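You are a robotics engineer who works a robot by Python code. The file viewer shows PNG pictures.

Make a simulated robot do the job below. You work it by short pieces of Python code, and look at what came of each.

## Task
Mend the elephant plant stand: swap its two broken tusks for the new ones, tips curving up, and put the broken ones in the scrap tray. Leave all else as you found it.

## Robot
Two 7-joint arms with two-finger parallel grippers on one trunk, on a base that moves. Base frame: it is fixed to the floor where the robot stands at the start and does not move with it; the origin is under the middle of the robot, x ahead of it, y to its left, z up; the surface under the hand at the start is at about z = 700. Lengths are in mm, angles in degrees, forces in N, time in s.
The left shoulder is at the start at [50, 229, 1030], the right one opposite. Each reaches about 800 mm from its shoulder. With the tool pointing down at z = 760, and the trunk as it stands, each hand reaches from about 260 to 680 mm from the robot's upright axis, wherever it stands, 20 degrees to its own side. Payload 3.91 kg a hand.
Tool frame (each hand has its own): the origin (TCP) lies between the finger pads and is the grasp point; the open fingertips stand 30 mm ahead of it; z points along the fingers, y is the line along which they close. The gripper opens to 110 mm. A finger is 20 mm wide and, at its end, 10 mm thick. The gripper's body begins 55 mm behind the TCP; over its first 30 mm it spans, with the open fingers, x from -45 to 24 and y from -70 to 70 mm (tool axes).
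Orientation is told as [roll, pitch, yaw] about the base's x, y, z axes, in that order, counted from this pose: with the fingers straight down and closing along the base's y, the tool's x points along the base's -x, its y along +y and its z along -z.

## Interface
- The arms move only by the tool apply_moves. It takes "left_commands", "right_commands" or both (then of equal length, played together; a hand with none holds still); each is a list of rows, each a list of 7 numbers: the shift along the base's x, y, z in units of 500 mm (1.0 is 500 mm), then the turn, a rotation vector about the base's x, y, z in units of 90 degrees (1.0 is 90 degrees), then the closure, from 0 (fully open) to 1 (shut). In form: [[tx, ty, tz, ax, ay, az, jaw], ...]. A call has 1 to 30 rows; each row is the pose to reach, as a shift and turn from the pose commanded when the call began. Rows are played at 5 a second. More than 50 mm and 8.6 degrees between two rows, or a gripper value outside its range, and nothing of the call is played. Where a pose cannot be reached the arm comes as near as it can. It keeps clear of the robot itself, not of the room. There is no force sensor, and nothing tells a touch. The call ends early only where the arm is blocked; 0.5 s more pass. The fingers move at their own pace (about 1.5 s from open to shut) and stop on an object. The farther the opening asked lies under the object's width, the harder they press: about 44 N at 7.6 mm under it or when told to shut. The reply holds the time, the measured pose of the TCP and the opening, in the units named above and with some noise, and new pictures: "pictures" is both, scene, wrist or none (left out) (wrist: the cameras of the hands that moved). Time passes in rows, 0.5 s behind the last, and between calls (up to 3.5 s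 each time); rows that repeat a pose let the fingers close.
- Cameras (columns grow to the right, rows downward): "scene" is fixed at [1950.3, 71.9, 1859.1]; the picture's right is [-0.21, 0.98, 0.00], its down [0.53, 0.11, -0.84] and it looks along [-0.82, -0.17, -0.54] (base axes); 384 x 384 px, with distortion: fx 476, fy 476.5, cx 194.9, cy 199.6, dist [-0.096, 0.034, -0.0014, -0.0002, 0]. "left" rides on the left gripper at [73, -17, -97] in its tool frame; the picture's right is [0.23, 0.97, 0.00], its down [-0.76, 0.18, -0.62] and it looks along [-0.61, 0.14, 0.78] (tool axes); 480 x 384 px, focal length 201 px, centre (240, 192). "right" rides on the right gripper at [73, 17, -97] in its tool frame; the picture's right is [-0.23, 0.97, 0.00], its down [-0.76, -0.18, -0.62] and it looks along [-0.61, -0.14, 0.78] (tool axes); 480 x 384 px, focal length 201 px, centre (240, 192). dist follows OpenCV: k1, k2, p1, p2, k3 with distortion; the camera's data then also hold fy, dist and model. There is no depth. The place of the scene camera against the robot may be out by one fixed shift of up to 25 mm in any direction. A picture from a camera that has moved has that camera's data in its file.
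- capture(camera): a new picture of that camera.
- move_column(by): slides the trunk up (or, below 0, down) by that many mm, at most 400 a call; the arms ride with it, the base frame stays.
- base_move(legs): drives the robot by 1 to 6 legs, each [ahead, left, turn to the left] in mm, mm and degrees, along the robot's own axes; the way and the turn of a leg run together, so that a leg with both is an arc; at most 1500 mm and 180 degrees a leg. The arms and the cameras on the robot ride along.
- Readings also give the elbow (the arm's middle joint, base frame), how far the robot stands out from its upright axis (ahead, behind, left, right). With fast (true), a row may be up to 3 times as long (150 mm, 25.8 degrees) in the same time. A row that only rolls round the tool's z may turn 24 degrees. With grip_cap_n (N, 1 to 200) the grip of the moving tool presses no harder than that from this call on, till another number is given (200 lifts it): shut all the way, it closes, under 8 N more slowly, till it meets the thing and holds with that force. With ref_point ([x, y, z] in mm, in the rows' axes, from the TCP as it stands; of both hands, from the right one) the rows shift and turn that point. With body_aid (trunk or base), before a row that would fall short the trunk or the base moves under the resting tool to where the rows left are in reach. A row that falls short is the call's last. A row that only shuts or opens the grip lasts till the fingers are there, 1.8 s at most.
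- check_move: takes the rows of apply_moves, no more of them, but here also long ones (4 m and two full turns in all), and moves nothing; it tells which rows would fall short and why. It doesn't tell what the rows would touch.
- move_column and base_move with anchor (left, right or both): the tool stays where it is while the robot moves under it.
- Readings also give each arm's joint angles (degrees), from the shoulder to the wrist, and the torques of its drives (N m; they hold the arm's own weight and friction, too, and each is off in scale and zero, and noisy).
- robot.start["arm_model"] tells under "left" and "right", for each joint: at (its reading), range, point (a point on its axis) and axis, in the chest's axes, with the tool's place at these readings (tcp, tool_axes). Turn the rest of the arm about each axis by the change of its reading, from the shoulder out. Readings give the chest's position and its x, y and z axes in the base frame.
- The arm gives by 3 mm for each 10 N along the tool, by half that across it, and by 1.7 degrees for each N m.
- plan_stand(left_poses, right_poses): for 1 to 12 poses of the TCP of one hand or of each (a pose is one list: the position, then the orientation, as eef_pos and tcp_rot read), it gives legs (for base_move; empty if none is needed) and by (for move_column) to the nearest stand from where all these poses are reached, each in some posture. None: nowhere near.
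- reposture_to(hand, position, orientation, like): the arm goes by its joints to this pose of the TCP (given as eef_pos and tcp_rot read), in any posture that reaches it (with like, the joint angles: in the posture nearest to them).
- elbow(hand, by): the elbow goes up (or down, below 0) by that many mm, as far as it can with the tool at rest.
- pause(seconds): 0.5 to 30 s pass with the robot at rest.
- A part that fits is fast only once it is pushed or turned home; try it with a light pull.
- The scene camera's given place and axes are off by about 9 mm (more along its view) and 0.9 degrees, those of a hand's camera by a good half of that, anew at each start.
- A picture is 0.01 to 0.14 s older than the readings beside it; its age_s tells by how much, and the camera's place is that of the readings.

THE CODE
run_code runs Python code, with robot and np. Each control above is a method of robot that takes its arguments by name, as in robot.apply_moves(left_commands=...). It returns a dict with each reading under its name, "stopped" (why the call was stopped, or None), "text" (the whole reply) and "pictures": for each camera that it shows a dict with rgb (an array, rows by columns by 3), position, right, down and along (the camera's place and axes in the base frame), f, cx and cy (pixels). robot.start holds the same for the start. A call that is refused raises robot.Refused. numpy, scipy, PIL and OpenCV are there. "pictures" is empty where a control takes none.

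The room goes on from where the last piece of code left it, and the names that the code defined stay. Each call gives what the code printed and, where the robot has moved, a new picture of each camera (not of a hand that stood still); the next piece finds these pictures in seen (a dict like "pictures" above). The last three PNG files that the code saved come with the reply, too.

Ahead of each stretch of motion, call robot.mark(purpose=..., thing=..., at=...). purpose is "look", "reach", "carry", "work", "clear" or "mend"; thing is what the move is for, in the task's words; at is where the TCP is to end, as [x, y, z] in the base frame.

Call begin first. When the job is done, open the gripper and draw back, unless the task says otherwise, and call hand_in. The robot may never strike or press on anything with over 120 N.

Request:
begin()

```text
The code runs in /workdir/runs/start0.
time_s: 0.0
left_eef_pos: [477.8, 50.5, 1079.6]
left_tcp_rot: [-0.1, 0.1, 0.0]
left_grip_width: 110.1
left_joint angles: [109.7, 13.3, -74.0, 70.4, -77.5, 115.2, -117.4]
left_joint torques: [13.78, 0.38, 5.4, -0.88, -0.03, -0.09, 0.08]
left_elbow: [335.9, 283.4, 1139.8]
right_eef_pos: [382.2, -296.3, 1155.7]
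right_tcp_rot: [0.0, 0.0, 0.0]
right_grip_width: 110.0
right_joint angles: [-15.3, 137.9, 41.9, 89.0, -42.8, 104.3, -150.0]
right_joint torques: [5.04, 4.22, 6.0, -4.45, 0.06, 0.02, -0.03]
right_elbow: [127.2, -427.1, 1259.7]
trunk travel left (down, up): [-250.0, 253.0]
robot x, y, heading: [-0.3, -0.9, -0.1]
stands out: [524.0, 295.0, 352.0, 501.0]
chest position: [0.2, -0.3, 1030.0]
chest axes: [[1.0, 0.0, 0.0], [0.0, 1.0, 0.0], [0.0, 0.0, 1.0]]
at 0 s; pictures: scene, right, left
```

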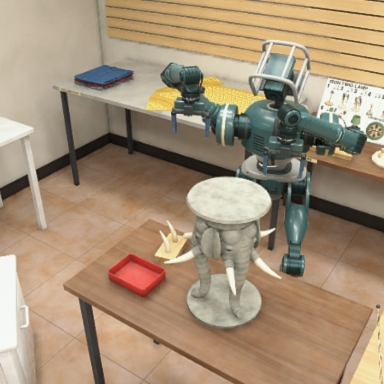

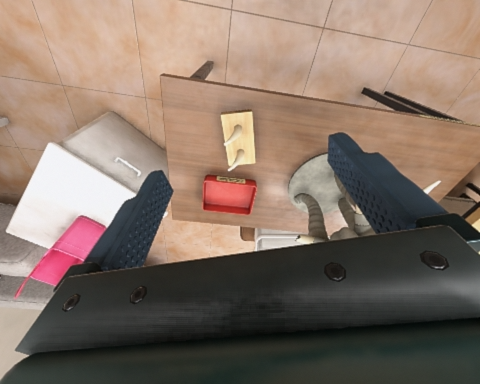

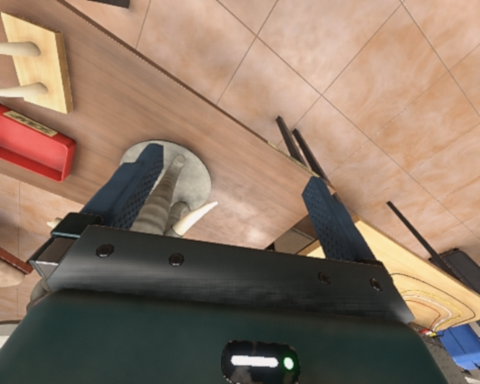

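```python
from PIL import Image
import cv2, json
print(robot.start.keys())
for k,v in robot.start['pictures'].items():
    print(k,{a:b for a,b in v.items() if a!='rgb'})
print(robot.start['arm_model'])
def big(rgb,name,box=None,s=3):
    im=Image.fromarray(rgb)
    if box: im=im.crop(box)
    im=im.resize((int(im.width*s),int(im.height*s)),Image.LANCZOS); im.save(name)
P=robot.start['pictures']
big(P['scene']['rgb'],'a.png',(90,160,310,350),5)
big(P['right']['rgb'],'b.png',(150,60,480,260),3.5)
big(P['left']['rgb'],'c.png',(0,0,300,320),3.5)
```

```text
dict_keys(['stopped', 'text', 'time_s', 'left_eef_pos', 'left_tcp_rot', 'left_grip_width', 'left_joint angles', 'left_joint torques', 'left_elbow', 'right_eef_pos', 'right_tcp_rot', 'right_grip_width', 'right_joint angles', 'right_joint torques', 'right_elbow', 'trunk travel left (down, up)', 'robot x, y, heading', 'stands out', 'chest position', 'chest axes', 'pictures', 'arm_model'])
scene {'position': array([1950.3,   71.9, 1859.1]), 'right': array([-0.2074,  0.9783,  0.    ]), 'down': array([ 0.5287,  0.1121, -0.8413]), 'along': array([-0.8231, -0.1745, -0.5405]), 'f': 476.0, 'cx': 194.9, 'cy': 199.6, 'fy': 476.5, 'dist': array([-0.096 ,  0.034 , -0.0014, -0.0002,  0.    ]), 'model': 'radial', 'age_s': 0.073}
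right {'position': array([ 309.8, -277.8, 1252.1]), 'right': array([ 0.2276,  0.9738, -0.0013]), 'down': array([ 0.7617, -0.1772,  0.6232]), 'along': array([ 0.6066, -0.1428, -0.7821]), 'f': 201.3, 'cx': 240.0, 'cy': 192.0, 'age_s': 0.049}
left {'position': array([ 404.3,   34.5, 1177.9]), 'right': array([-2.279e-01,  9.737e-01, -9.000e-04]), 'down': array([0.761 , 0.1787, 0.6237]), 'along': array([ 0.6074,  0.1414, -0.7817]), 'f': 201.3, 'cx': 240.0, 'cy': 192.0, 'age_s': 0.054}
{'left': {'at': [109.68, 13.3, -73.97, 70.37, -77.46, 115.16, -117.36], 'range': [[-66.0, 170.0], [-23.0, 147.0], [-147.0, 147.0], [2.0, 144.0], [-164.0, 164.0], [-115.0, 115.0], [-172.0, 172.0]], 'point': [[50.0, 164.6, 0.0], [50.0, 229.0, 0.0], [135.2, 250.4, 30.5], [336.4, 281.6, 108.3], [392.8, 215.1, 153.0], [477.8, 51.1, 239.7], [477.7, 51.1, 184.7]], 'axis': [[0.0, -1.0, 0.0], [-0.3367, 0.0, 0.9416], [-0.9164, -0.23, -0.3277], [0.3834, -0.2688, -0.8836], [-0.4163, 0.8037, -0.4252], [0.888, 0.4598, -0.0003], [0.0003, 0.0001, 1.0]], 'slides': [False, False, False, False, False, False, False], 'tcp': [477.7, 51.1, 49.7], 'tool_axes': [[-1.0, -0.0003, 0.0003], [-0.0003, 1.0, -0.0001], [-0.0003, -0.0001, -1.0]]}, 'right': {'at': [-15.3, 137.89, 41.92, 89.01, -42.78, 104.34, -150.0], 'range': [[-66.0, 170.0], [-23.0, 147.0], [-147.0, 147.0], [2.0, 144.0], [-164.0, 164.0], [-115.0, 115.0], [-172.0, 172.0]], 'point': [[50.0, -164.6, 0.0], [50.0, -229.0, 0.0], [68.2, -291.4, 66.5], [127.4, -426.9, 226.5], [211.6, -394.1, 264.6], [382.8, -295.3, 315.2], [382.8, -295.3, 260.2]], 'axis': [[0.0, -1.0, 0.0], [-0.9645, 0.0, 0.2639], [0.1958, -0.6705, 0.7156], [-0.5128, 0.552, 0.6575], [0.8391, 0.484, 0.2481], [-0.4995, 0.8663, -0.0005], [0.0007, -0.0002, -1.0]], 'slides': [False, False, False, False, False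, False, False], 'tcp': [382.9, -295.4, 125.2], 'tool_axes': [[-1.0, 0.0006, -0.0007], [0.0006, 1.0, -0.0002], [0.0007, -0.0002, -1.0]]}}
at 0 s; pictures: a.png, b.png, c.png
```

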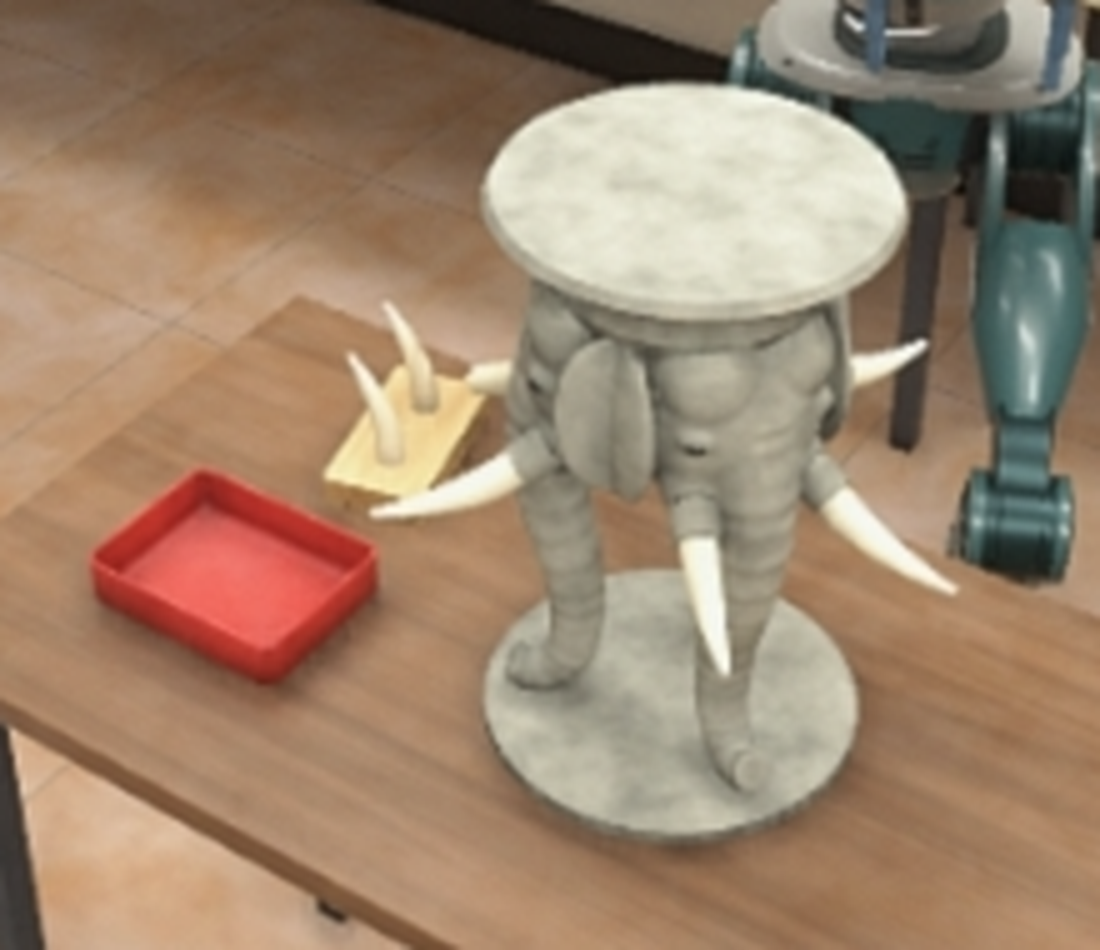

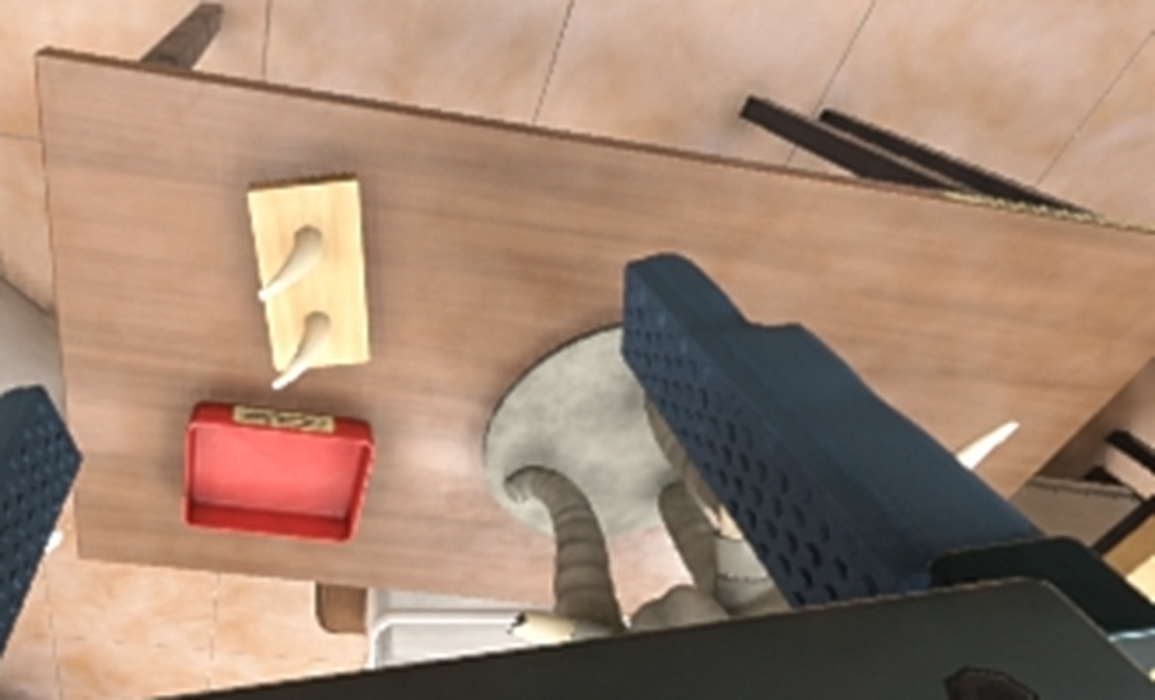

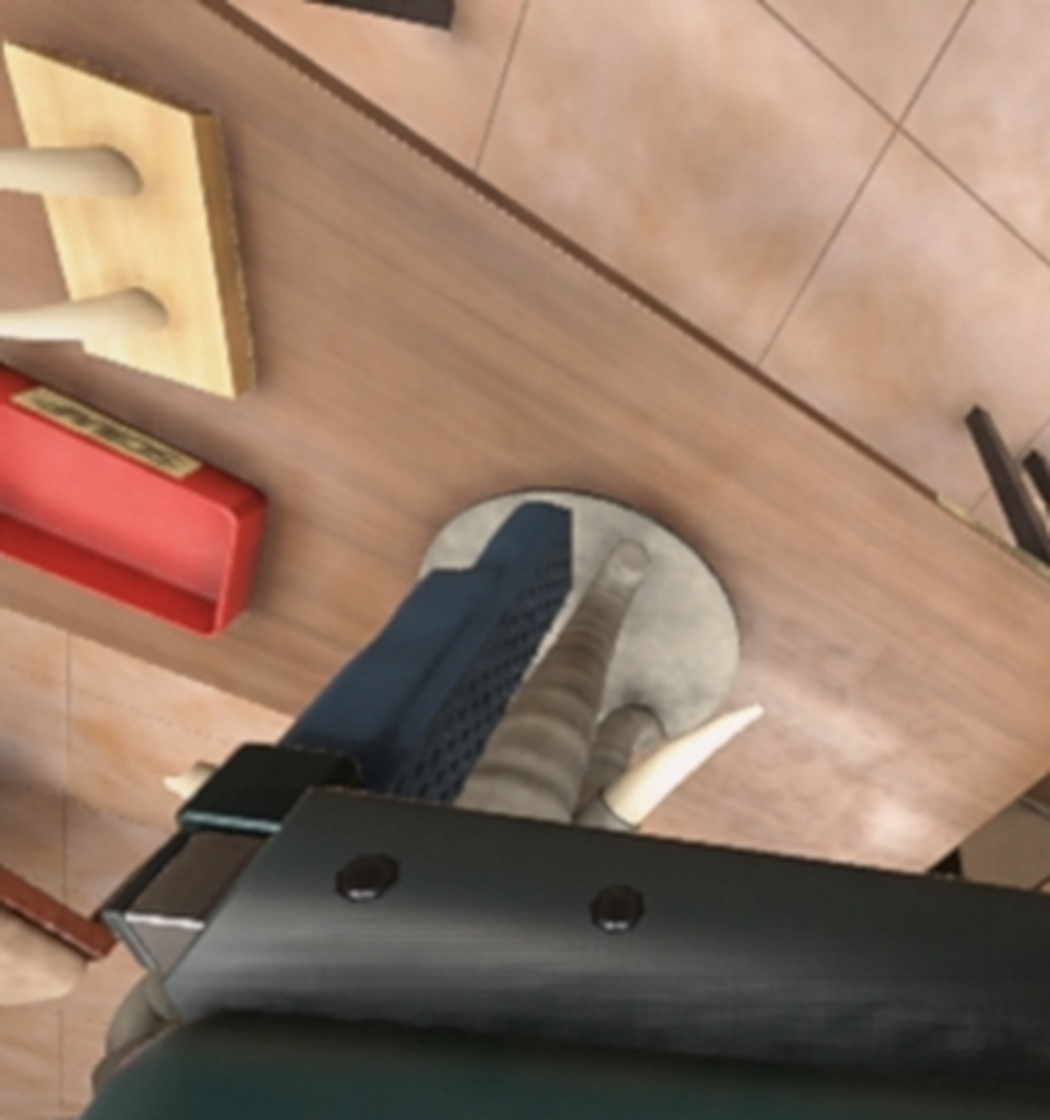

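```python
from scipy.spatial.transform import Rotation as Rot
from scipy.optimize import least_squares
np.set_printoptions(precision=1,suppress=True,linewidth=160)
def ray(c,u,v):
    x=(u-c['cx'])/c['f']; y=(v-c['cy'])/c.get('fy',c['f'])
    if 'dist' in c:
        K=np.array([[c['f'],0,c['cx']],[0,c['fy'],c['cy']],[0,0,1]])
        x,y=cv2.undistortPoints(np.array([[[u,v]]],float),K,np.array(c['dist']))[0,0]
    d=x*np.array(c['right'])+y*np.array(c['down'])+np.array(c['along'])
    return np.array(c['position'],float),d/np.linalg.norm(d)
def proj(c,p):
    q=np.asarray(p,float)-c['position']
    z=q@c['along']; x=q@c['right']/z; y=q@c['down']/z
    if 'dist' in c:
        k1,k2,p1,p2,k3=c['dist']; r2=x*x+y*y; g=1+k1*r2+k2*r2*r2
        x,y=x*g+2*p1*x*y+p2*(r2+2*x*x), y*g+p1*(r2+2*y*y)+2*p2*x*y
    return np.stack([c['cx']+c['f']*x,c['cy']+c.get('fy',c['f'])*y],-1)
def onz(c,u,v,z):
    o,d=ray(c,u,v); return o+d*(z-o[2])/d[2]
def tri(*obs):
    A=np.zeros((3,3));b=np.zeros(3)
    rs=[ray(*o) for o in obs]
    for o,d in rs:
        M=np.eye(3)-np.outer(d,d);A+=M;b+=M@o
    p=np.linalg.solve(A,b)
    return p,[round(float(np.linalg.norm(np.cross(p-o,d))),1) for o,d in rs]
def avg(cam,n=6):
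    ims=[robot.capture(camera=cam)['pictures'][cam] for i in range(n)]
    c=dict(ims[-1]); c['rgb']=np.mean([i['rgb'] for i in ims],0).round().astype(np.uint8); return c
def grid(c,name,box,s,step=10,marks=()):
    from PIL import ImageDraw
    im=Image.fromarray(c['rgb']).crop(box); im=im.resize((int(im.width*s),int(im.height*s)),Image.BICUBIC)
    d=ImageDraw.Draw(im)
    for x in range((box[0]//step+1)*step,box[2],step):
        X=(x-box[0]+.5)*s; d.line([(X,0),(X,8)],fill=(0,0,255)); d.text((X+2,8),str(x),fill=(0,0,255))
    for y in range((box[1]//step+1)*step,box[3],step):
        Y=(y-box[1]+.5)*s; d.line([(0,Y),(8,Y)],fill=(0,0,255)); d.text((10,Y-5),str(y),fill=(0,0,255))
    for m in marks:
        u,v=proj(c,m); X=(u-box[0]+.5)*s;Y=(v-box[1]+.5)*s
        d.ellipse([X-2,Y-2,X+2,Y+2],fill=(255,0,255))
    im.save(name)
S0=avg('scene');R0=avg('right');L0=avg('left')
print(robot.capture(camera='scene')['time_s'])
grid(S0,'a.png',(140,170,300,340),7)
grid(R0,'b.png',(195,100,375,260),6)
grid(L0,'c.png',(0,0,240,320),4)
```

```text
Traceback (most recent call last):
  File "code2", line 44, in <module>
    print(robot.capture(camera='scene')['time_s'])
          ~~~~~~~~~~~~~~~~~~~~~~~~~~~~~^^^^^^^^^^
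KeyError: 'time_s'
at 0 s; pictures: none, as the robot has not moved
```

```python
grid(S0,'a.png',(140,170,300,340),7)
grid(R0,'b.png',(195,100,375,260),6)
grid(L0,'c.png',(0,0,240,320),4)
```

```text
at 0 s; pictures: a.png, b.png, c.png
```

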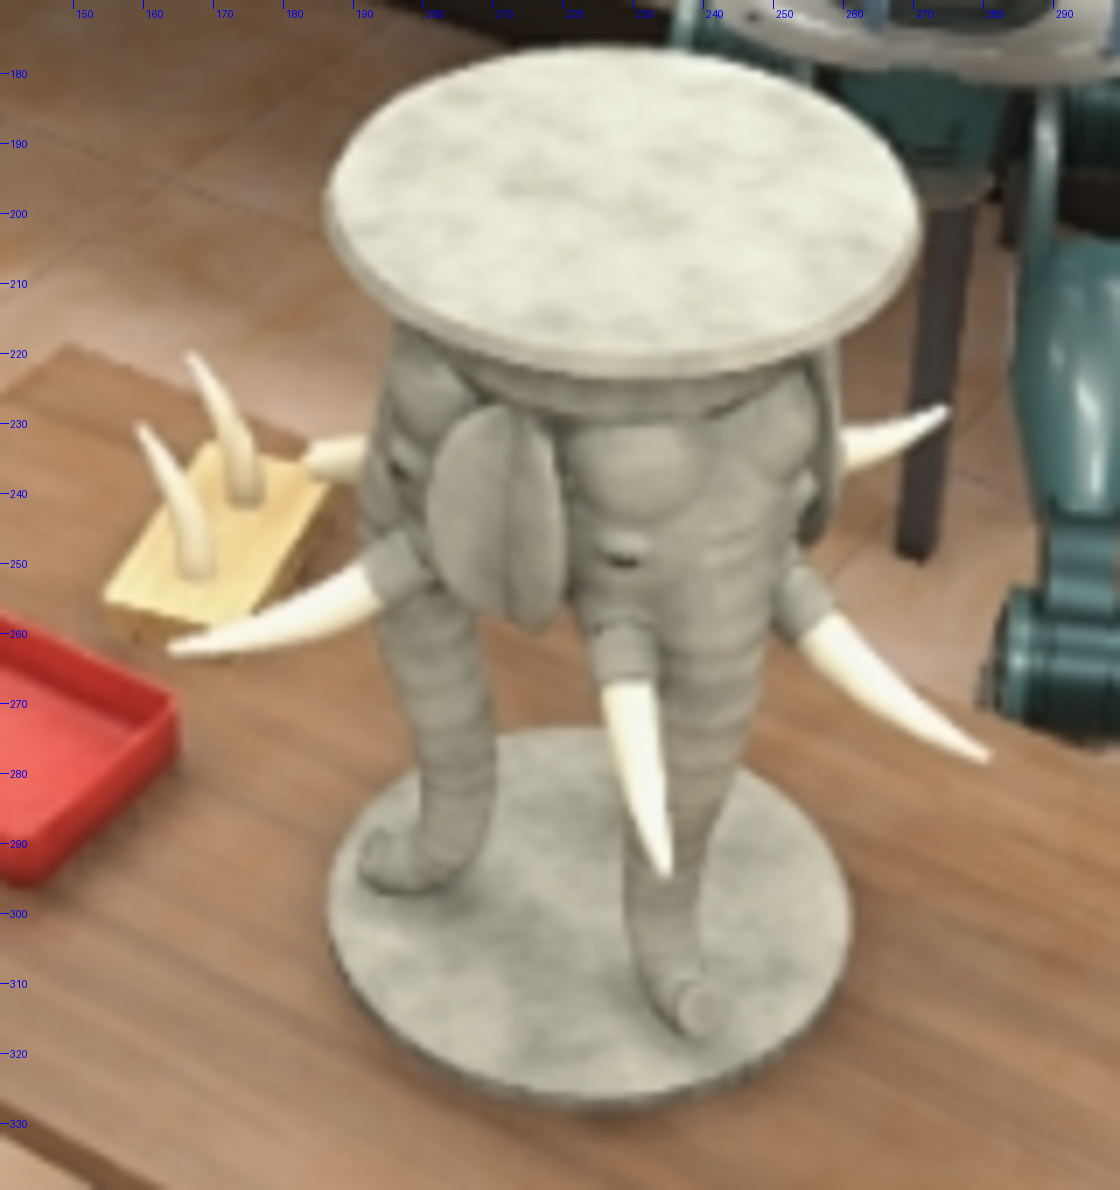

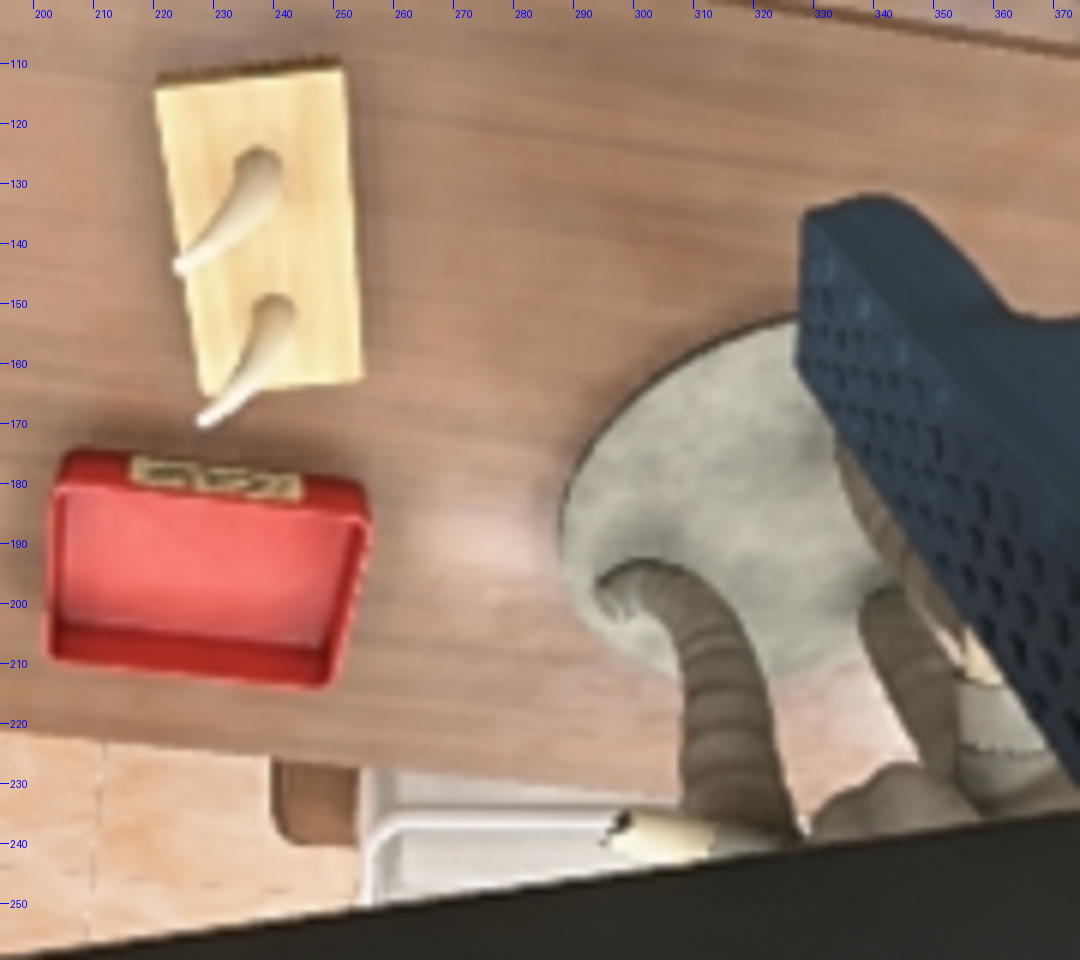

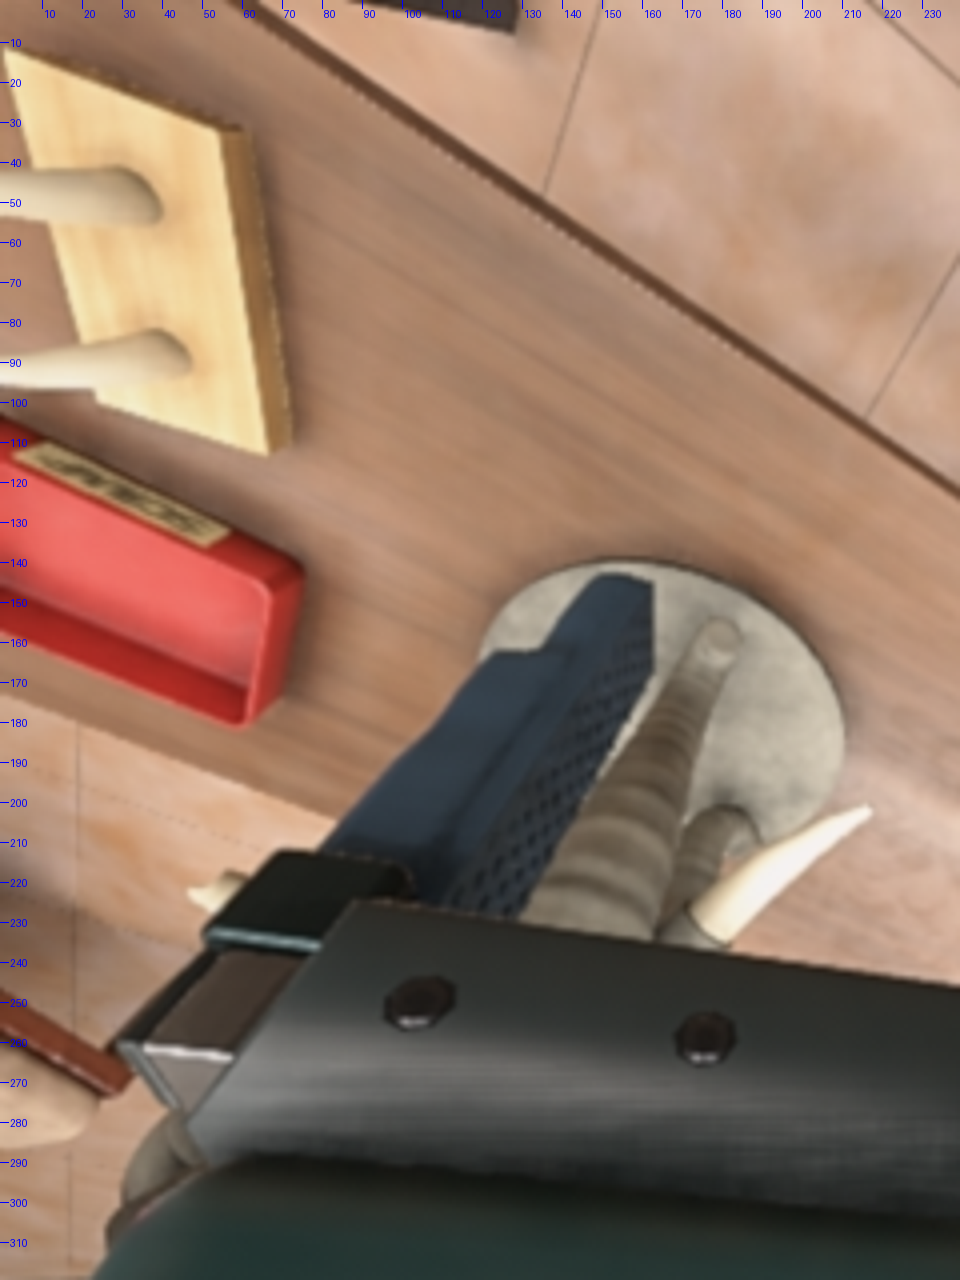

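```python
def s_(x,y): return (S0,140+x/7-.5,170+y/7-.5)
def r_(x,y): return (R0,195+x/6-.5,100+y/6-.5)
def l_(x,y): return (L0,x/4-.5,y/4-.5)
print('block near right',tri(r_(155,92),l_(3,48)), tri(r_(155,92),l_(3,48),s_(208,441)))
print('block near left',tri(r_(343,68),l_(220,131)))
print('block far left',tri(r_(363,378),l_(270,456)),tri(r_(363,378),l_(270,456),s_(238,625)))
print('block far right',tri(r_(203,397),s_(103,597)))
print('tip1',tri(r_(178,267),s_(191,354)))
print('tip2',tri(r_(202,422),s_(141,426)))
print('base1',tri(r_(258,168),s_(246,497)),tri(r_(258,168),l_(135,198)))
print('base2',tri(r_(273,313),s_(197,570)),tri(r_(273,313),l_(165,355)))
print('stub end',tri(r_(603,842),s_(303,462)),tri(r_(603,842),l_(188,893)))
print('good tip',tri(s_(947,411),l_(870,810)), tri((R0,150+1017/3.5,60+425/3.5),l_(870,810)))
print('tray far left',tri(r_(330,686),l_(243,725)),'near left',tri(r_(370,520),l_(268,588)))
def fitcirc(obs,z):
    p=np.array([onz(*o,z)[:2] for o in obs]); A=np.c_[2*p,np.ones(len(p))]; s=np.linalg.lstsq(A,(p**2).sum(1),rcond=None)[0]
    return s[:2],np.sqrt(s[2]+s[0]**2+s[1]**2)
for z in (700,710,720):
    print(z,fitcirc([s_(330,900),s_(600,1097),s_(852,915),s_(560,729),s_(400,1025),s_(780,1035),s_(790,800)],z),
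     fitcirc([r_(563,530),r_(640,388),r_(790,318),r_(600,620),r_(760,677)],z),fitcirc([l_(483,640),l_(630,562),l_(770,610),l_(845,740),l_(810,815)],z))
for z in (1000,1020,1040,1060):
    print(z,fitcirc([s_(330,195),s_(620,45),s_(918,215),s_(620,355),s_(430,310),s_(830,310),s_(420,90),s_(820,100)],z))
```

```text
block near right (array([ 467.3, -367.7,  718.3]), [4.5, 4.5]) (array([ 466.9, -359.8,  718.9]), [8.1, 8.1, 12.7])
block near left (array([ 476.2, -286.4,  719.1]), [5.0, 5.0])
block far left (array([ 626.1, -305.3,  720.4]), [4.1, 4.1]) (array([ 625.7, -299.8,  719.7]), [6.0, 7.1, 9.9])
block far right (array([ 614.7, -377.8,  714.9]), [9.4, 9.4])
tip1 (array([ 504.6, -354.3,  802.6]), [8.9, 8.9])
tip2 (array([ 575.8, -363.4,  803.9]), [9.3, 9.3])
base1 (array([ 507.1, -324. ,  709.1]), [8.1, 8.1]) (array([ 511.1, -332.2,  719.4]), [5.8, 5.8])
base2 (array([ 578.6, -333.7,  711.4]), [8.1, 8.1]) (array([ 581.2, -341.5,  721.5]), [5.2, 5.2])
stub end (array([ 746.7, -229.9,  924.5]), [6.2, 6.2]) (array([ 737.2, -237. ,  934.4]), [1.1, 1.1])
good tip (array([636.4,  57.6, 918.4]), [9.6, 9.6]) (array([618.9,  47.1, 936. ]), [1.3, 1.3])
tray far left (array([ 815.2, -361.5,  738.8]), [1.9, 1.9]) near left (array([ 702.1, -316.5,  737.1]), [3.5, 3.5])
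700 (array([773.5, -76.5]), np.float64(126.00289634535406)) (array([775.2, -83.3]), np.float64(129.02634790042833)) (array([785.1, -97.4]), np.float64(128.3505572920457))
710 (array([783.7, -75.2]), np.float64(124.91582105983142)) (array([766.8, -86.9]), np.float64(126.6893374331141)) (array([777.1, -94.6]), np.float64(125.66483732360045))
720 (array([793.9, -73.9]), np.float64(123.82874577430385)) (array([758.4, -90.4]), np.float64(124.35232696579979)) (array([769.2, -91.9]), np.float64(122.97911735515864))
1000 (array([600.9, -99. ]), np.float64(138.11677714393588))
1020 (array([632.3, -95. ]), np.float64(134.90139413511216))
1040 (array([663.7, -91. ]), np.float64(131.68601112629216))
1060 (array([695.2, -87.1]), np.float64(128.47062811747134))
at 0 s; pictures: none, as the robot has not moved
```

```python
def Rz(a): return Rot.from_euler('z',a,degrees=True).as_matrix()
T0=np.diag([-1.,1,-1])
def Rtool(rpy): return Rot.from_euler('xyz',rpy,degrees=True).as_matrix()@T0
def rpy_of(R): return Rot.from_matrix(R@T0).as_euler('xyz',degrees=True)
def corr(c,x):
    # x: shift (cam axes, mm) and rotation (cam axes, deg)
    M=np.array([c['right'],c['down'],c['along']]).T
    U,_,Vt=np.linalg.svd(M); M=U@Vt
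    M2=M@Rot.from_rotvec(np.radians(x[3:6])).as_matrix()
    d=dict(c); d['position']=np.array(c['position'])+M@x[:3]; d['right'],d['down'],d['along']=M2.T; return d
pts={'bnr':[r_(155,92),l_(3,48),s_(208,441)],'bnl':[r_(343,68),l_(220,131)],'bfl':[r_(363,378),l_(270,456),s_(238,625)],'bfr':[r_(203,397),s_(103,597)],
 't1':[r_(178,267),s_(191,354)],'t2':[r_(202,422),s_(141,426)],'stub':[r_(603,842),s_(303,462),l_(188,893)]}
sym=[('m',0,-1,s_(628,683)),('t',0,-1,s_(665,875)),('m',0,1,s_(818,632)),('t',0,1,s_(990,757)),('m',2,1,s_(372,583)),('t',2,1,s_(170,651)),
 ('t',1,-1,s_(947,411)),('m',1,-1,l_(708,928)),('t',1,-1,l_(870,810)),('t',1,-1,(R0,150+1017/3.5-.5,60+425/3.5-.5)),('m',2,-1,r_(713,842)),('m',1,1,r_(990,680))]
basec=[s_(330,900),s_(600,1097),s_(852,915),s_(560,729),s_(400,1025),s_(780,1035),s_(790,800),r_(563,530),r_(640,388),r_(790,318),r_(600,620),r_(760,677),l_(483,640),l_(630,562),l_(770,610),l_(845,740),l_(810,815)]
topc=[s_(330,195),s_(620,45),s_(918,215),s_(620,355),s_(430,310),s_(830,310),s_(420,90),s_(820,100)]
names=list(pts)
def symp(x,kind,h,s):
    a=x[3:6] if kind=='m' else x[6:9]
    return np.array([x[0],x[1],0])+Rz(x[2]+120*h)@np.array([a[0],s*a[1],a[2]])
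def res(x):
    C={id(S0):corr(S0,x[13:19]),id(R0):corr(R0,x[19:25]),id(L0):corr(L0,x[25:31])}
    r=[]
    for k,h,s,(c,u,v) in sym: r+=list((proj(C[id(c)],symp(x,k,h,s))-[u,v])/0.7)
    for i,n in enumerate(names):
        for c,u,v in pts[n]: r+=list((proj(C[id(c)],x[31+3*i:34+3*i])-[u,v])/0.6)
    for c,u,v in basec: r.append((np.linalg.norm(onz(C[id(c)],u,v,x[9])[:2]-x[:2])-x[10])/2)
    for c,u,v in topc: r.append((np.linalg.norm(onz(C[id(c)],u,v,x[11])[:2]-x[:2])-x[12])/2)
    r+=list(x[13:16]/15)+list(x[16:19]/.6)+list(x[19:22]/3)+list(x[22:25]/.35)+list(x[25:28]/3)+list(x[28:31]/.35)
    zb=x[31+2:31+12:3]; r+=list((zb-zb.mean())/.5)
    return np.array(r)
x0=np.r_[770,-90,40,105,40,945,190,75,935,712,125,1108,120,np.zeros(18),np.concatenate([tri(*pts[n])[0] for n in names])]
f=least_squares(res,x0); X=f.x
print(f.cost,X[:13]);print(X[13:31].reshape(3,6))
for i,n in enumerate(names):print(n,X[31+3*i:34+3*i])
for h in range(3):
    for s in(-1,1): print(h,s,symp(X,'m',h,s),symp(X,'t',h,s))
d=X[6:9]-X[3:6];print(d,np.linalg.norm(d),np.degrees(np.arctan2(d[1],d[0])))
Sc,Rc,Lc=corr(S0,X[13:19]),corr(R0,X[19:25]),corr(L0,X[25:31])
print('table',onz(Rc,161,75,700),onz(Rc,470,126,700),onz(Rc,172,219,700))
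print('tray',[onz(Rc,*r_(*p)[1:],738) for p in [(52,487),(370,520),(330,686),(48,657)]])
print('bases',onz(Rc,*r_(258,168)[1:],720),onz(Rc,*r_(273,313)[1:],720))
print(f.fun[:24])
```

```text
25.109509833476764 [ 774.3  -94.4   38.4   99.6   48.3  942.3  188.3   78.9  925.2  710.   125.9 1120.7  120.2]
[[ -7.  -12.4  -2.6  -0.1  -0.4  -0.2]
 [  0.2  -0.    4.5  -0.5  -0.3   0.1]
 [  1.3   0.   -3.9   0.3  -0.   -0.1]]
bnr [ 467.2 -369.5  722.4]
bnl [ 476.5 -288.8  722.3]
bfl [ 626.3 -308.7  722.4]
bfr [ 617.3 -389.3  722.4]
t1 [ 507.2 -365.1  811.4]
t2 [ 577.8 -374.6  812. ]
stub [ 742.1 -242.4  932.1]
0 -1 [882.3 -70.4 942.3] [970.9 -39.3 925.2]
0 1 [822.4   5.3 942.3] [872.9  84.4 925.2]
1 -1 [699.4 -12.8 942.3] [628.3  48.3 925.2]
1 1 [ 663.9 -102.6  942.3] [570.1 -98.4 925.2]
2 -1 [ 741.  -200.   942.3] [ 723.6 -292.2  925.2]
2 1 [ 836.6 -185.9  942.3] [ 879.8 -269.2  925.2]
[ 88.7  30.6 -17.1] 95.37147938027167 19.055938446541187
table [ 351.2 -484.2  700. ] [661.3 287.4 700. ] [ 816.  -676.9  700. ]
tray [array([ 643.5, -478.2,  738. ]), array([ 702.7, -321. ,  738. ]), array([ 819.7, -367. ,  738. ]), array([ 758.7, -522.6,  738. ])]
bases [ 510.2 -335.   720. ] [ 581.6 -345.1  720. ]
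[-1.2  1.1 -0.6 -0.3 -0.2 -1.8 -0.4 -0.3  1.3  0.3  0.1 -0.1  0.2 -0.6 -0.5  0.   0.3 -0.  -0.3 -0.7 -0.4  0.9  0.5 -1.6]
at 0 s; pictures: none, as the robot has not moved
```

```python
AM=robot.start['arm_model']['right']
_ax=np.array(AM['axis']);_ax/=np.linalg.norm(_ax,axis=1)[:,None];_pt=np.array(AM['point']);_q0=np.array(AM['at']);RNG=np.array(AM['range'])
def rod(a,t):
    K=np.array([[0,-a[2],a[1]],[a[2],0,-a[0]],[-a[1],a[0],0]]);return np.eye(3)+np.sin(t)*K+(1-np.cos(t))*K@K
def fk(q,base=(0,0,0,1030),full=False):
    R=Rz(base[2]);t=np.array([base[0],base[1],base[3]],float);J=[];A=[]
    for i in range(7):
        J.append(R@_pt[i]+t);A.append(R@_ax[i])
        Ri=rod(_ax[i],np.radians(q[i]-_q0[i])); t=t+R@(_pt[i]-Ri@_pt[i]);R=R@Ri
    p=R@np.array(AM['tcp'])+t;Rt=R@np.array(AM['tool_axes']).T
    return (p,Rt,np.array(J),np.array(A)) if full else (p,Rt)
def ik(p,R,q,base,it=60,k=0.05):
    q=np.array(q,float)
    for n in range(it):
        pp,RR,J,A=fk(q,base,True)
        e=np.r_[(p-pp)/200,Rot.from_matrix(R@RR.T).as_rotvec()]
        Jm=np.vstack([np.cross(A,pp-J).T/200,A.T])
        mid=RNG.mean(1);h=(RNG[:,1]-RNG[:,0])/2; g=-((q-mid)/h)**5*k
        Jp=Jm.T@np.linalg.inv(Jm@Jm.T+1e-4*np.eye(6))
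        dq=Jp@e+(np.eye(7)-Jp@Jm)@g
        m=np.abs(dq).max(); dq*=min(1,0.3/(m+1e-9))
        q=np.clip(q+np.degrees(dq),RNG[:,0],RNG[:,1])
    pp,RR,J,A=fk(q,base,True)
    return q,np.linalg.norm(p-pp)+np.degrees(Rot.from_matrix(R@RR.T).magnitude()),J[3]
def frame(az,el):
    az,el=np.radians([az,el]);a=np.array([np.cos(el)*np.cos(az),np.cos(el)*np.sin(az),np.sin(el)]);c=np.array([-np.sin(el)*np.cos(az),-np.sin(el)*np.sin(az),np.cos(el)]);return a,c
def grasp(o,a,c,al,side=1,g=22,back=19):
    al=np.radians(al);z=-(np.cos(al)*a+np.sin(al)*c);x=side*(-np.sin(al)*a+np.cos(al)*c)
    R=np.array([x,np.cross(z,x),z]).T
    return o+g*a-back*z,R
mB,mC=symp(X,'m',2,-1),symp(X,'m',1,1)
cb=np.array([-.12,-.993,0]);cb/=np.linalg.norm(cb);up=np.array([0,0,1.])
b1,b2=np.array([510.5,-335,722]),np.array([581,-345,722.])
rs=np.random.RandomState(0)
for base in [(150,0,0,1030),(110,0,15,1030),(150,-100,15,1030)]:
  for side,al in [(1,45),(-1,65)]:
    print(base,side,al)
    for n,(p,R) in dict(B=grasp(mB,*frame(259.4,-29),al,side),C=grasp(mC,*frame(177.4,-29),al,side),b1=grasp(b1,up,cb,al,side),b2=grasp(b2,up,cb,al,side)).items():
        sol=[]
        for t in range(10):
            q,e,el=ik(p,R,rs.uniform(RNG[:,0],RNG[:,1])*.7+RNG.mean(1)*.3,base)
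            if e<1 and not any(np.abs(q-s).max()<60 for s,_ in sol): sol.append((q,el))
        for q,el in sol: print('  ',n,q.round(0),el.round(0))
```

```text
(150, 0, 0, 1030) 1 45
   B [ 53.  34. -17.  65. -71.  88. -66.] [ 418. -399.  889.]
   B [  98.   51. -112.   65.   -1.   65.  -97.] [ 409. -458. 1050.]
   B [ 60.  45. -41.  65. 129. -77. 108.] [ 407. -438.  929.]
   B [ -66.  139.   31.   65.   31.   69. -113.] [ 427. -423. 1114.]
   B [ 107.   -3.  131.   65.  -68. -113.   52.] [ 500. -226. 1109.]
   B [ 110.   45. -138.   65. -160.  -67.   72.] [ 420. -439. 1095.]
   C [  63.   33.  -73.  133.   -2. -100. -104.] [ 442. -383.  912.]
   C [ 16.  -7. -29. 133. 149.  81.  17.] [ 300. -180.  740.]
   b1 [ -7.  53.  13. 103.  99. -91. -75.] [ 196. -479.  845.]
   b1 [111.  10. 138. 103.  74.  82.   2.] [ 488. -294. 1127.]
   b1 [ 27.  88. -51. 103. -47.  58.  88.] [ 223. -538. 1012.]
   b1 [  86.   88. -111.  103.  -45.   57.   87.] [ 227. -538. 1021.]
   b2 [ 14.  51.  -2.  87.  96. -94. -78.] [ 267. -471.  847.]
   b2 [ 54.  76. -71.  87. 130. -66. -90.] [ 278. -526.  981.]
   b2 [107.   9. 139.  87.  76.  86.  14.] [ 495. -292. 1106.]
   b2 [ 72.  77. -93.  87. -44.  63.  87.] [ 285. -526. 1001.]
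   b2 [ 22.  68. -27.  87. -66.  77.  97.] [ 264. -512.  919.]
(150, 0, 0, 1030) -1 65
   B [ 101.   49. -104.   67.  -30.   67.  105.] [ 413. -452. 1065.]
   B [ 106.  -13.  113.   67.  -69. -112. -123.] [ 497. -176. 1105.]
   B [ 64.  38. -32.  67. 101. -91. -58.] [ 432. -413.  935.]
   B [114.  -8. 129.  67.  96. 103.  54.] [ 488. -199. 1144.]
   B [-60. 140.  36.  67.   4.  63.  86.] [ 420. -419. 1139.]
   C [  31.  -11.  -24.  127.  -22. -109.   13.] [ 372. -161.  780.]
   C [  33.   -6.  -26.  127.  163.  111. -161.] [ 385. -187.  784.]
   C [ 95.  36. -90. 127.  41. -93.  92.] [ 462. -394. 1053.]
   C [  80.   34.  -75.  127. -146.  101.  -98.] [ 464. -387.  990.]
   b1 [  97.   14.  136.   91. -100. -108.   -1.] [ 497. -316. 1051.]
   b1 [ 26.  84. -57.  91. 157. -66.  65.] [ 232. -535.  989.]
   b2 [  14.   41.    9.   75.  103. -102.   93.] [ 275. -435.  810.]
   b2 [  78.   72. -114.   75.  -11.   70. -119.] [ 309. -518. 1000.]
   b2 [  92.   13.  134.   74.  -91. -111.   14.] [ 499. -313. 1029.]
   b2 [  94.   15.  137.   75.   85.  108. -166.] [ 496. -322. 1037.]
   b2 [ 52.  73. -77.  75. 156. -72.  69.] [ 289. -519.  966.]
(110, 0, 15, 1030) 1 45
   B [ 114.   17.  135.   68.  -83. -108.   47.] [ 507. -240. 1137.]
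   B [ 82.  72. -87.  68. -16.  67. -89.] [ 404. -456. 1015.]
   B [ -55.  120.   21.   68.   25.   69. -112.] [ 425. -425. 1109.]
   B [ 45.  61. -26.  68. -48.  77. -73.] [ 406. -435.  933.]
   C [-52. 141.  39. 138.  23. -90. -51.] [ 465. -332. 1171.]
   C [  53.   50.  -60.  138.   -2. -101. -104.] [ 445. -383.  910.]
   b1 [  52.  105.  -88.  103.  149.  -53. -106.] [ 251. -515. 1067.]
   b1 [-42.  56.  42. 103. -71.  82.  98.] [ 192. -489.  901.]
   b1 [109.  24. 128. 103.  76.  88.  -2.] [ 510. -275. 1109.]
   b1 [-29.  47.  42. 103.  99. -94. -78.] [ 197. -457.  845.]
   b2 [  30.   95.  -61.   88.  149.  -59. -104.] [ 303. -507. 1041.]
   b2 [-12.  55.  27.  88. -80.  93.  99.] [ 266. -463.  859.]
   b2 [-39. 120. -25.  88.  19.  56.  41.] [ 392. -443. 1134.]
   b2 [ 42.  94. -72.  88. -33.  60.  77.] [ 300. -508. 1037.]
   b2 [  93.   95. -118.   88.  141.  -62.  -99.] [ 292. -510. 1020.]
   b2 [-11.  53.  28.  88.  98. -94. -81.] [ 267. -458.  852.]
   b2 [ -37.  119.  -24.   88. -164.  -55. -137.] [ 386. -449. 1131.]
(110, 0, 15, 1030) -1 65
   B [ 80.  69. -70.  71. -48.  74. 113.] [ 415. -447. 1014.]
   B [ 52.  55. -17.  71. 103. -92. -58.] [ 433. -409.  931.]
   B [-45. 126.  16.  71.   6.  63.  83.] [ 422. -409. 1149.]
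   B [-62. 114.  52.  71. 157. -65. -80.] [ 413. -443. 1085.]
   C [  31.    1.  -10.  132.  162.  112. -166.] [ 389. -163.  775.]
   C [-44. 136.  44. 132.  51. -73. 112.] [ 437. -361. 1188.]
   C [  30.  -10.   -5.  132.  -27. -108.    2.] [ 365. -110.  775.]
   C [  57.   46.  -47.  132.   25. -109.   69.] [ 463. -361.  917.]
   C [ -42.  138.   41.  132. -129.   71.  -66.] [ 433. -354. 1199.]
   b1 [ 101.   36.  136.   90. -107. -104.   -2.] [ 501. -331. 1063.]
   b1 [-27.  44.  39.  90. -65.  95. -90.] [ 197. -447.  832.]
   b1 [  55.   99. -101.   90.   -5.   66. -130.] [ 273. -514. 1043.]
   b1 [ -32.  109.  -37.   90. -156.  -70.   27.] [ 353. -480. 1098.]
   b1 [-25.  43.  40.  90. 113. -97.  91.] [ 199. -440.  824.]
   b2 [ -9.  51.  25.  74. 115. -96.  88.] [ 269. -450.  842.]
   b2 [  95.   33.  136.   74.  -98. -109.   12.] [ 508. -318. 1037.]
   b2 [-11.  54.  23.  74. -61.  93. -94.] [ 268. -459.  854.]
   b2 [  73.   88. -113.   74.   -6.   72. -124.] [ 321. -501. 1014.]
(150, -100, 15, 1030) 1 45
   B [ 33.  32.  10.  91. -86.  88. -50.] [ 453. -427.  820.]
   B [ 118.   -2.  134.   91.  -73. -109.   40.] [ 530. -238. 1161.]
   B [ 122.    2.  140.   91.  100.  103. -141.] [ 526. -262. 1179.]
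   B [ 34.  55. -15.  91. 119. -65. 124.] [ 437. -519.  888.]
   C [ 16.  -9. -33. 131. 131.  87.  24.] [ 337. -225.  741.]
   C [  96.   28. -104.  131. -160.  115.  112.] [ 563. -361. 1053.]
   C [  98.   28. -106.  131.   22. -114.  -66.] [ 562. -360. 1062.]
   C [  28.    6.  -43.  131.  -39. -101. -141.] [ 414. -288.  763.]
   b1 [-16. 119. -41. 124.  16.  28.  38.] [ 381. -563. 1159.]
   b1 [-30.  37.  36. 124. -89.  90. 115.] [ 206. -525.  814.]
   b1 [107.   7. 132. 124.  88.  88. -12.] [ 557. -284. 1109.]
   b1 [  66.  106. -100.  124.  131.  -38.  -86.] [ 278. -617. 1053.]
   b1 [-40.  48.  36. 124.  98. -77. -66.] [ 206. -568.  867.]
   b1 [  70.  106. -104.  124.  -51.   39.   95.] [ 275. -618. 1048.]
   b2 [ 39.  96. -70. 110. -41.  42.  91.] [ 334. -609. 1046.]
   b2 [ -36.  126.  -24.  110. -151.  -38. -145.] [ 437. -524. 1163.]
   b2 [104.   4. 129. 110.  91.  93.   2.] [ 559. -268. 1093.]
(150, -100, 15, 1030) -1 65
   B [ 106.   69. -106.   91.  140.  -53.  -59.] [ 453. -548. 1060.]
   B [-37. 136.   9.  91.  19.  46.  79.] [ 458. -476. 1198.]
   B [ 56.  61. -38.  91. -69.  71. 136.] [ 462. -529.  953.]
   B [122. -10. 129.  91.  96.  98.  47.] [ 505. -203. 1185.]
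   C [  30.  -13.  -27.  127.  -37. -113.   18.] [ 398. -189.  780.]
   b1 [  86.  105. -127.  113.  162.  -47.   60.] [ 275. -618. 1023.]
   b1 [101.  21. 138. 113.  81. 101. 166.] [ 562. -355. 1070.]
   b1 [-46.  49.  32. 113. -57.  68. -89.] [ 196. -576.  884.]
   b2 [-23.  48.  24. 100. -64.  78. -83.] [ 258. -553.  839.]
   b2 [ -47.  116.  -18.  100. -145.  -58.   25.] [ 434. -552. 1106.]
   b2 [  71.   93. -110.  100.   -9.   51. -121.] [ 338. -608. 1023.]
   b2 [-23.  47.  25. 100. 115. -79.  98.] [ 258. -549.  834.]
at 0 s; pictures: none, as the robot has not moved
```

```python
grid(S0,'a.png',(150,30,384,300),4,20)
grid(R0,'b.png',(0,0,480,260),2.4,20)
grid(L0,'c.png',(0,0,480,384),2.4,20)
for z in (0,60,150,300): print(z,onz(Sc,293,272,z),onz(Sc,293,200,z+300))
print('leg',onz(Rc,210,63,0),onz(Rc,197,77,400))
print(onz(Rc,364,90,0),onz(Rc,386,93,0),onz(Lc,279,118,0),onz(Lc,296,131,0), onz(Lc,125,5,0))
poses=[list(p)+list(rpy_of(R)) for p,R in [grasp(mB,*frame(259.4,-29),45),grasp(mC,*frame(177.4,-29),45),grasp(b1,up,cb,45),grasp(b2,up,cb,45)]]
print(np.array(poses))
print(robot.plan_stand(right_poses=[[float(v) for v in p] for p in poses])['text'])
```

```text
0 [-240.9  172.6    0. ] [-555.8  124.3  300. ]
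60 [-170.7  169.1   60. ] [-460.2  122.   360. ]
150 [-65.4 163.9 150. ] [-316.8  118.6  450. ]
300 [110.  155.2 300. ] [-77.8 112.8 600. ]
leg [ 409.7 -469.8    0. ] [ 409.3 -469.6  400. ]
[734.1 334.5  -0. ] [779.5 458.2   0. ] [727.1 341.1   0. ] [776.9 467.5   0. ] [ 423.6 -471.9    0. ]
[[ 734.1 -236.8  936.9    0.    74.  -100.6]
 [ 626.4 -100.9  936.9    0.    74.   177.4]
 [ 508.9 -348.3  757.4    0.   -45.    83.1]
 [ 579.4 -358.3  757.4    0.   -45.    83.1]]
legs: [[225.0, -75.0, 0.0]]
by: 0.0
at 0 s; pictures: scene, a.png, b.png, c.png
```

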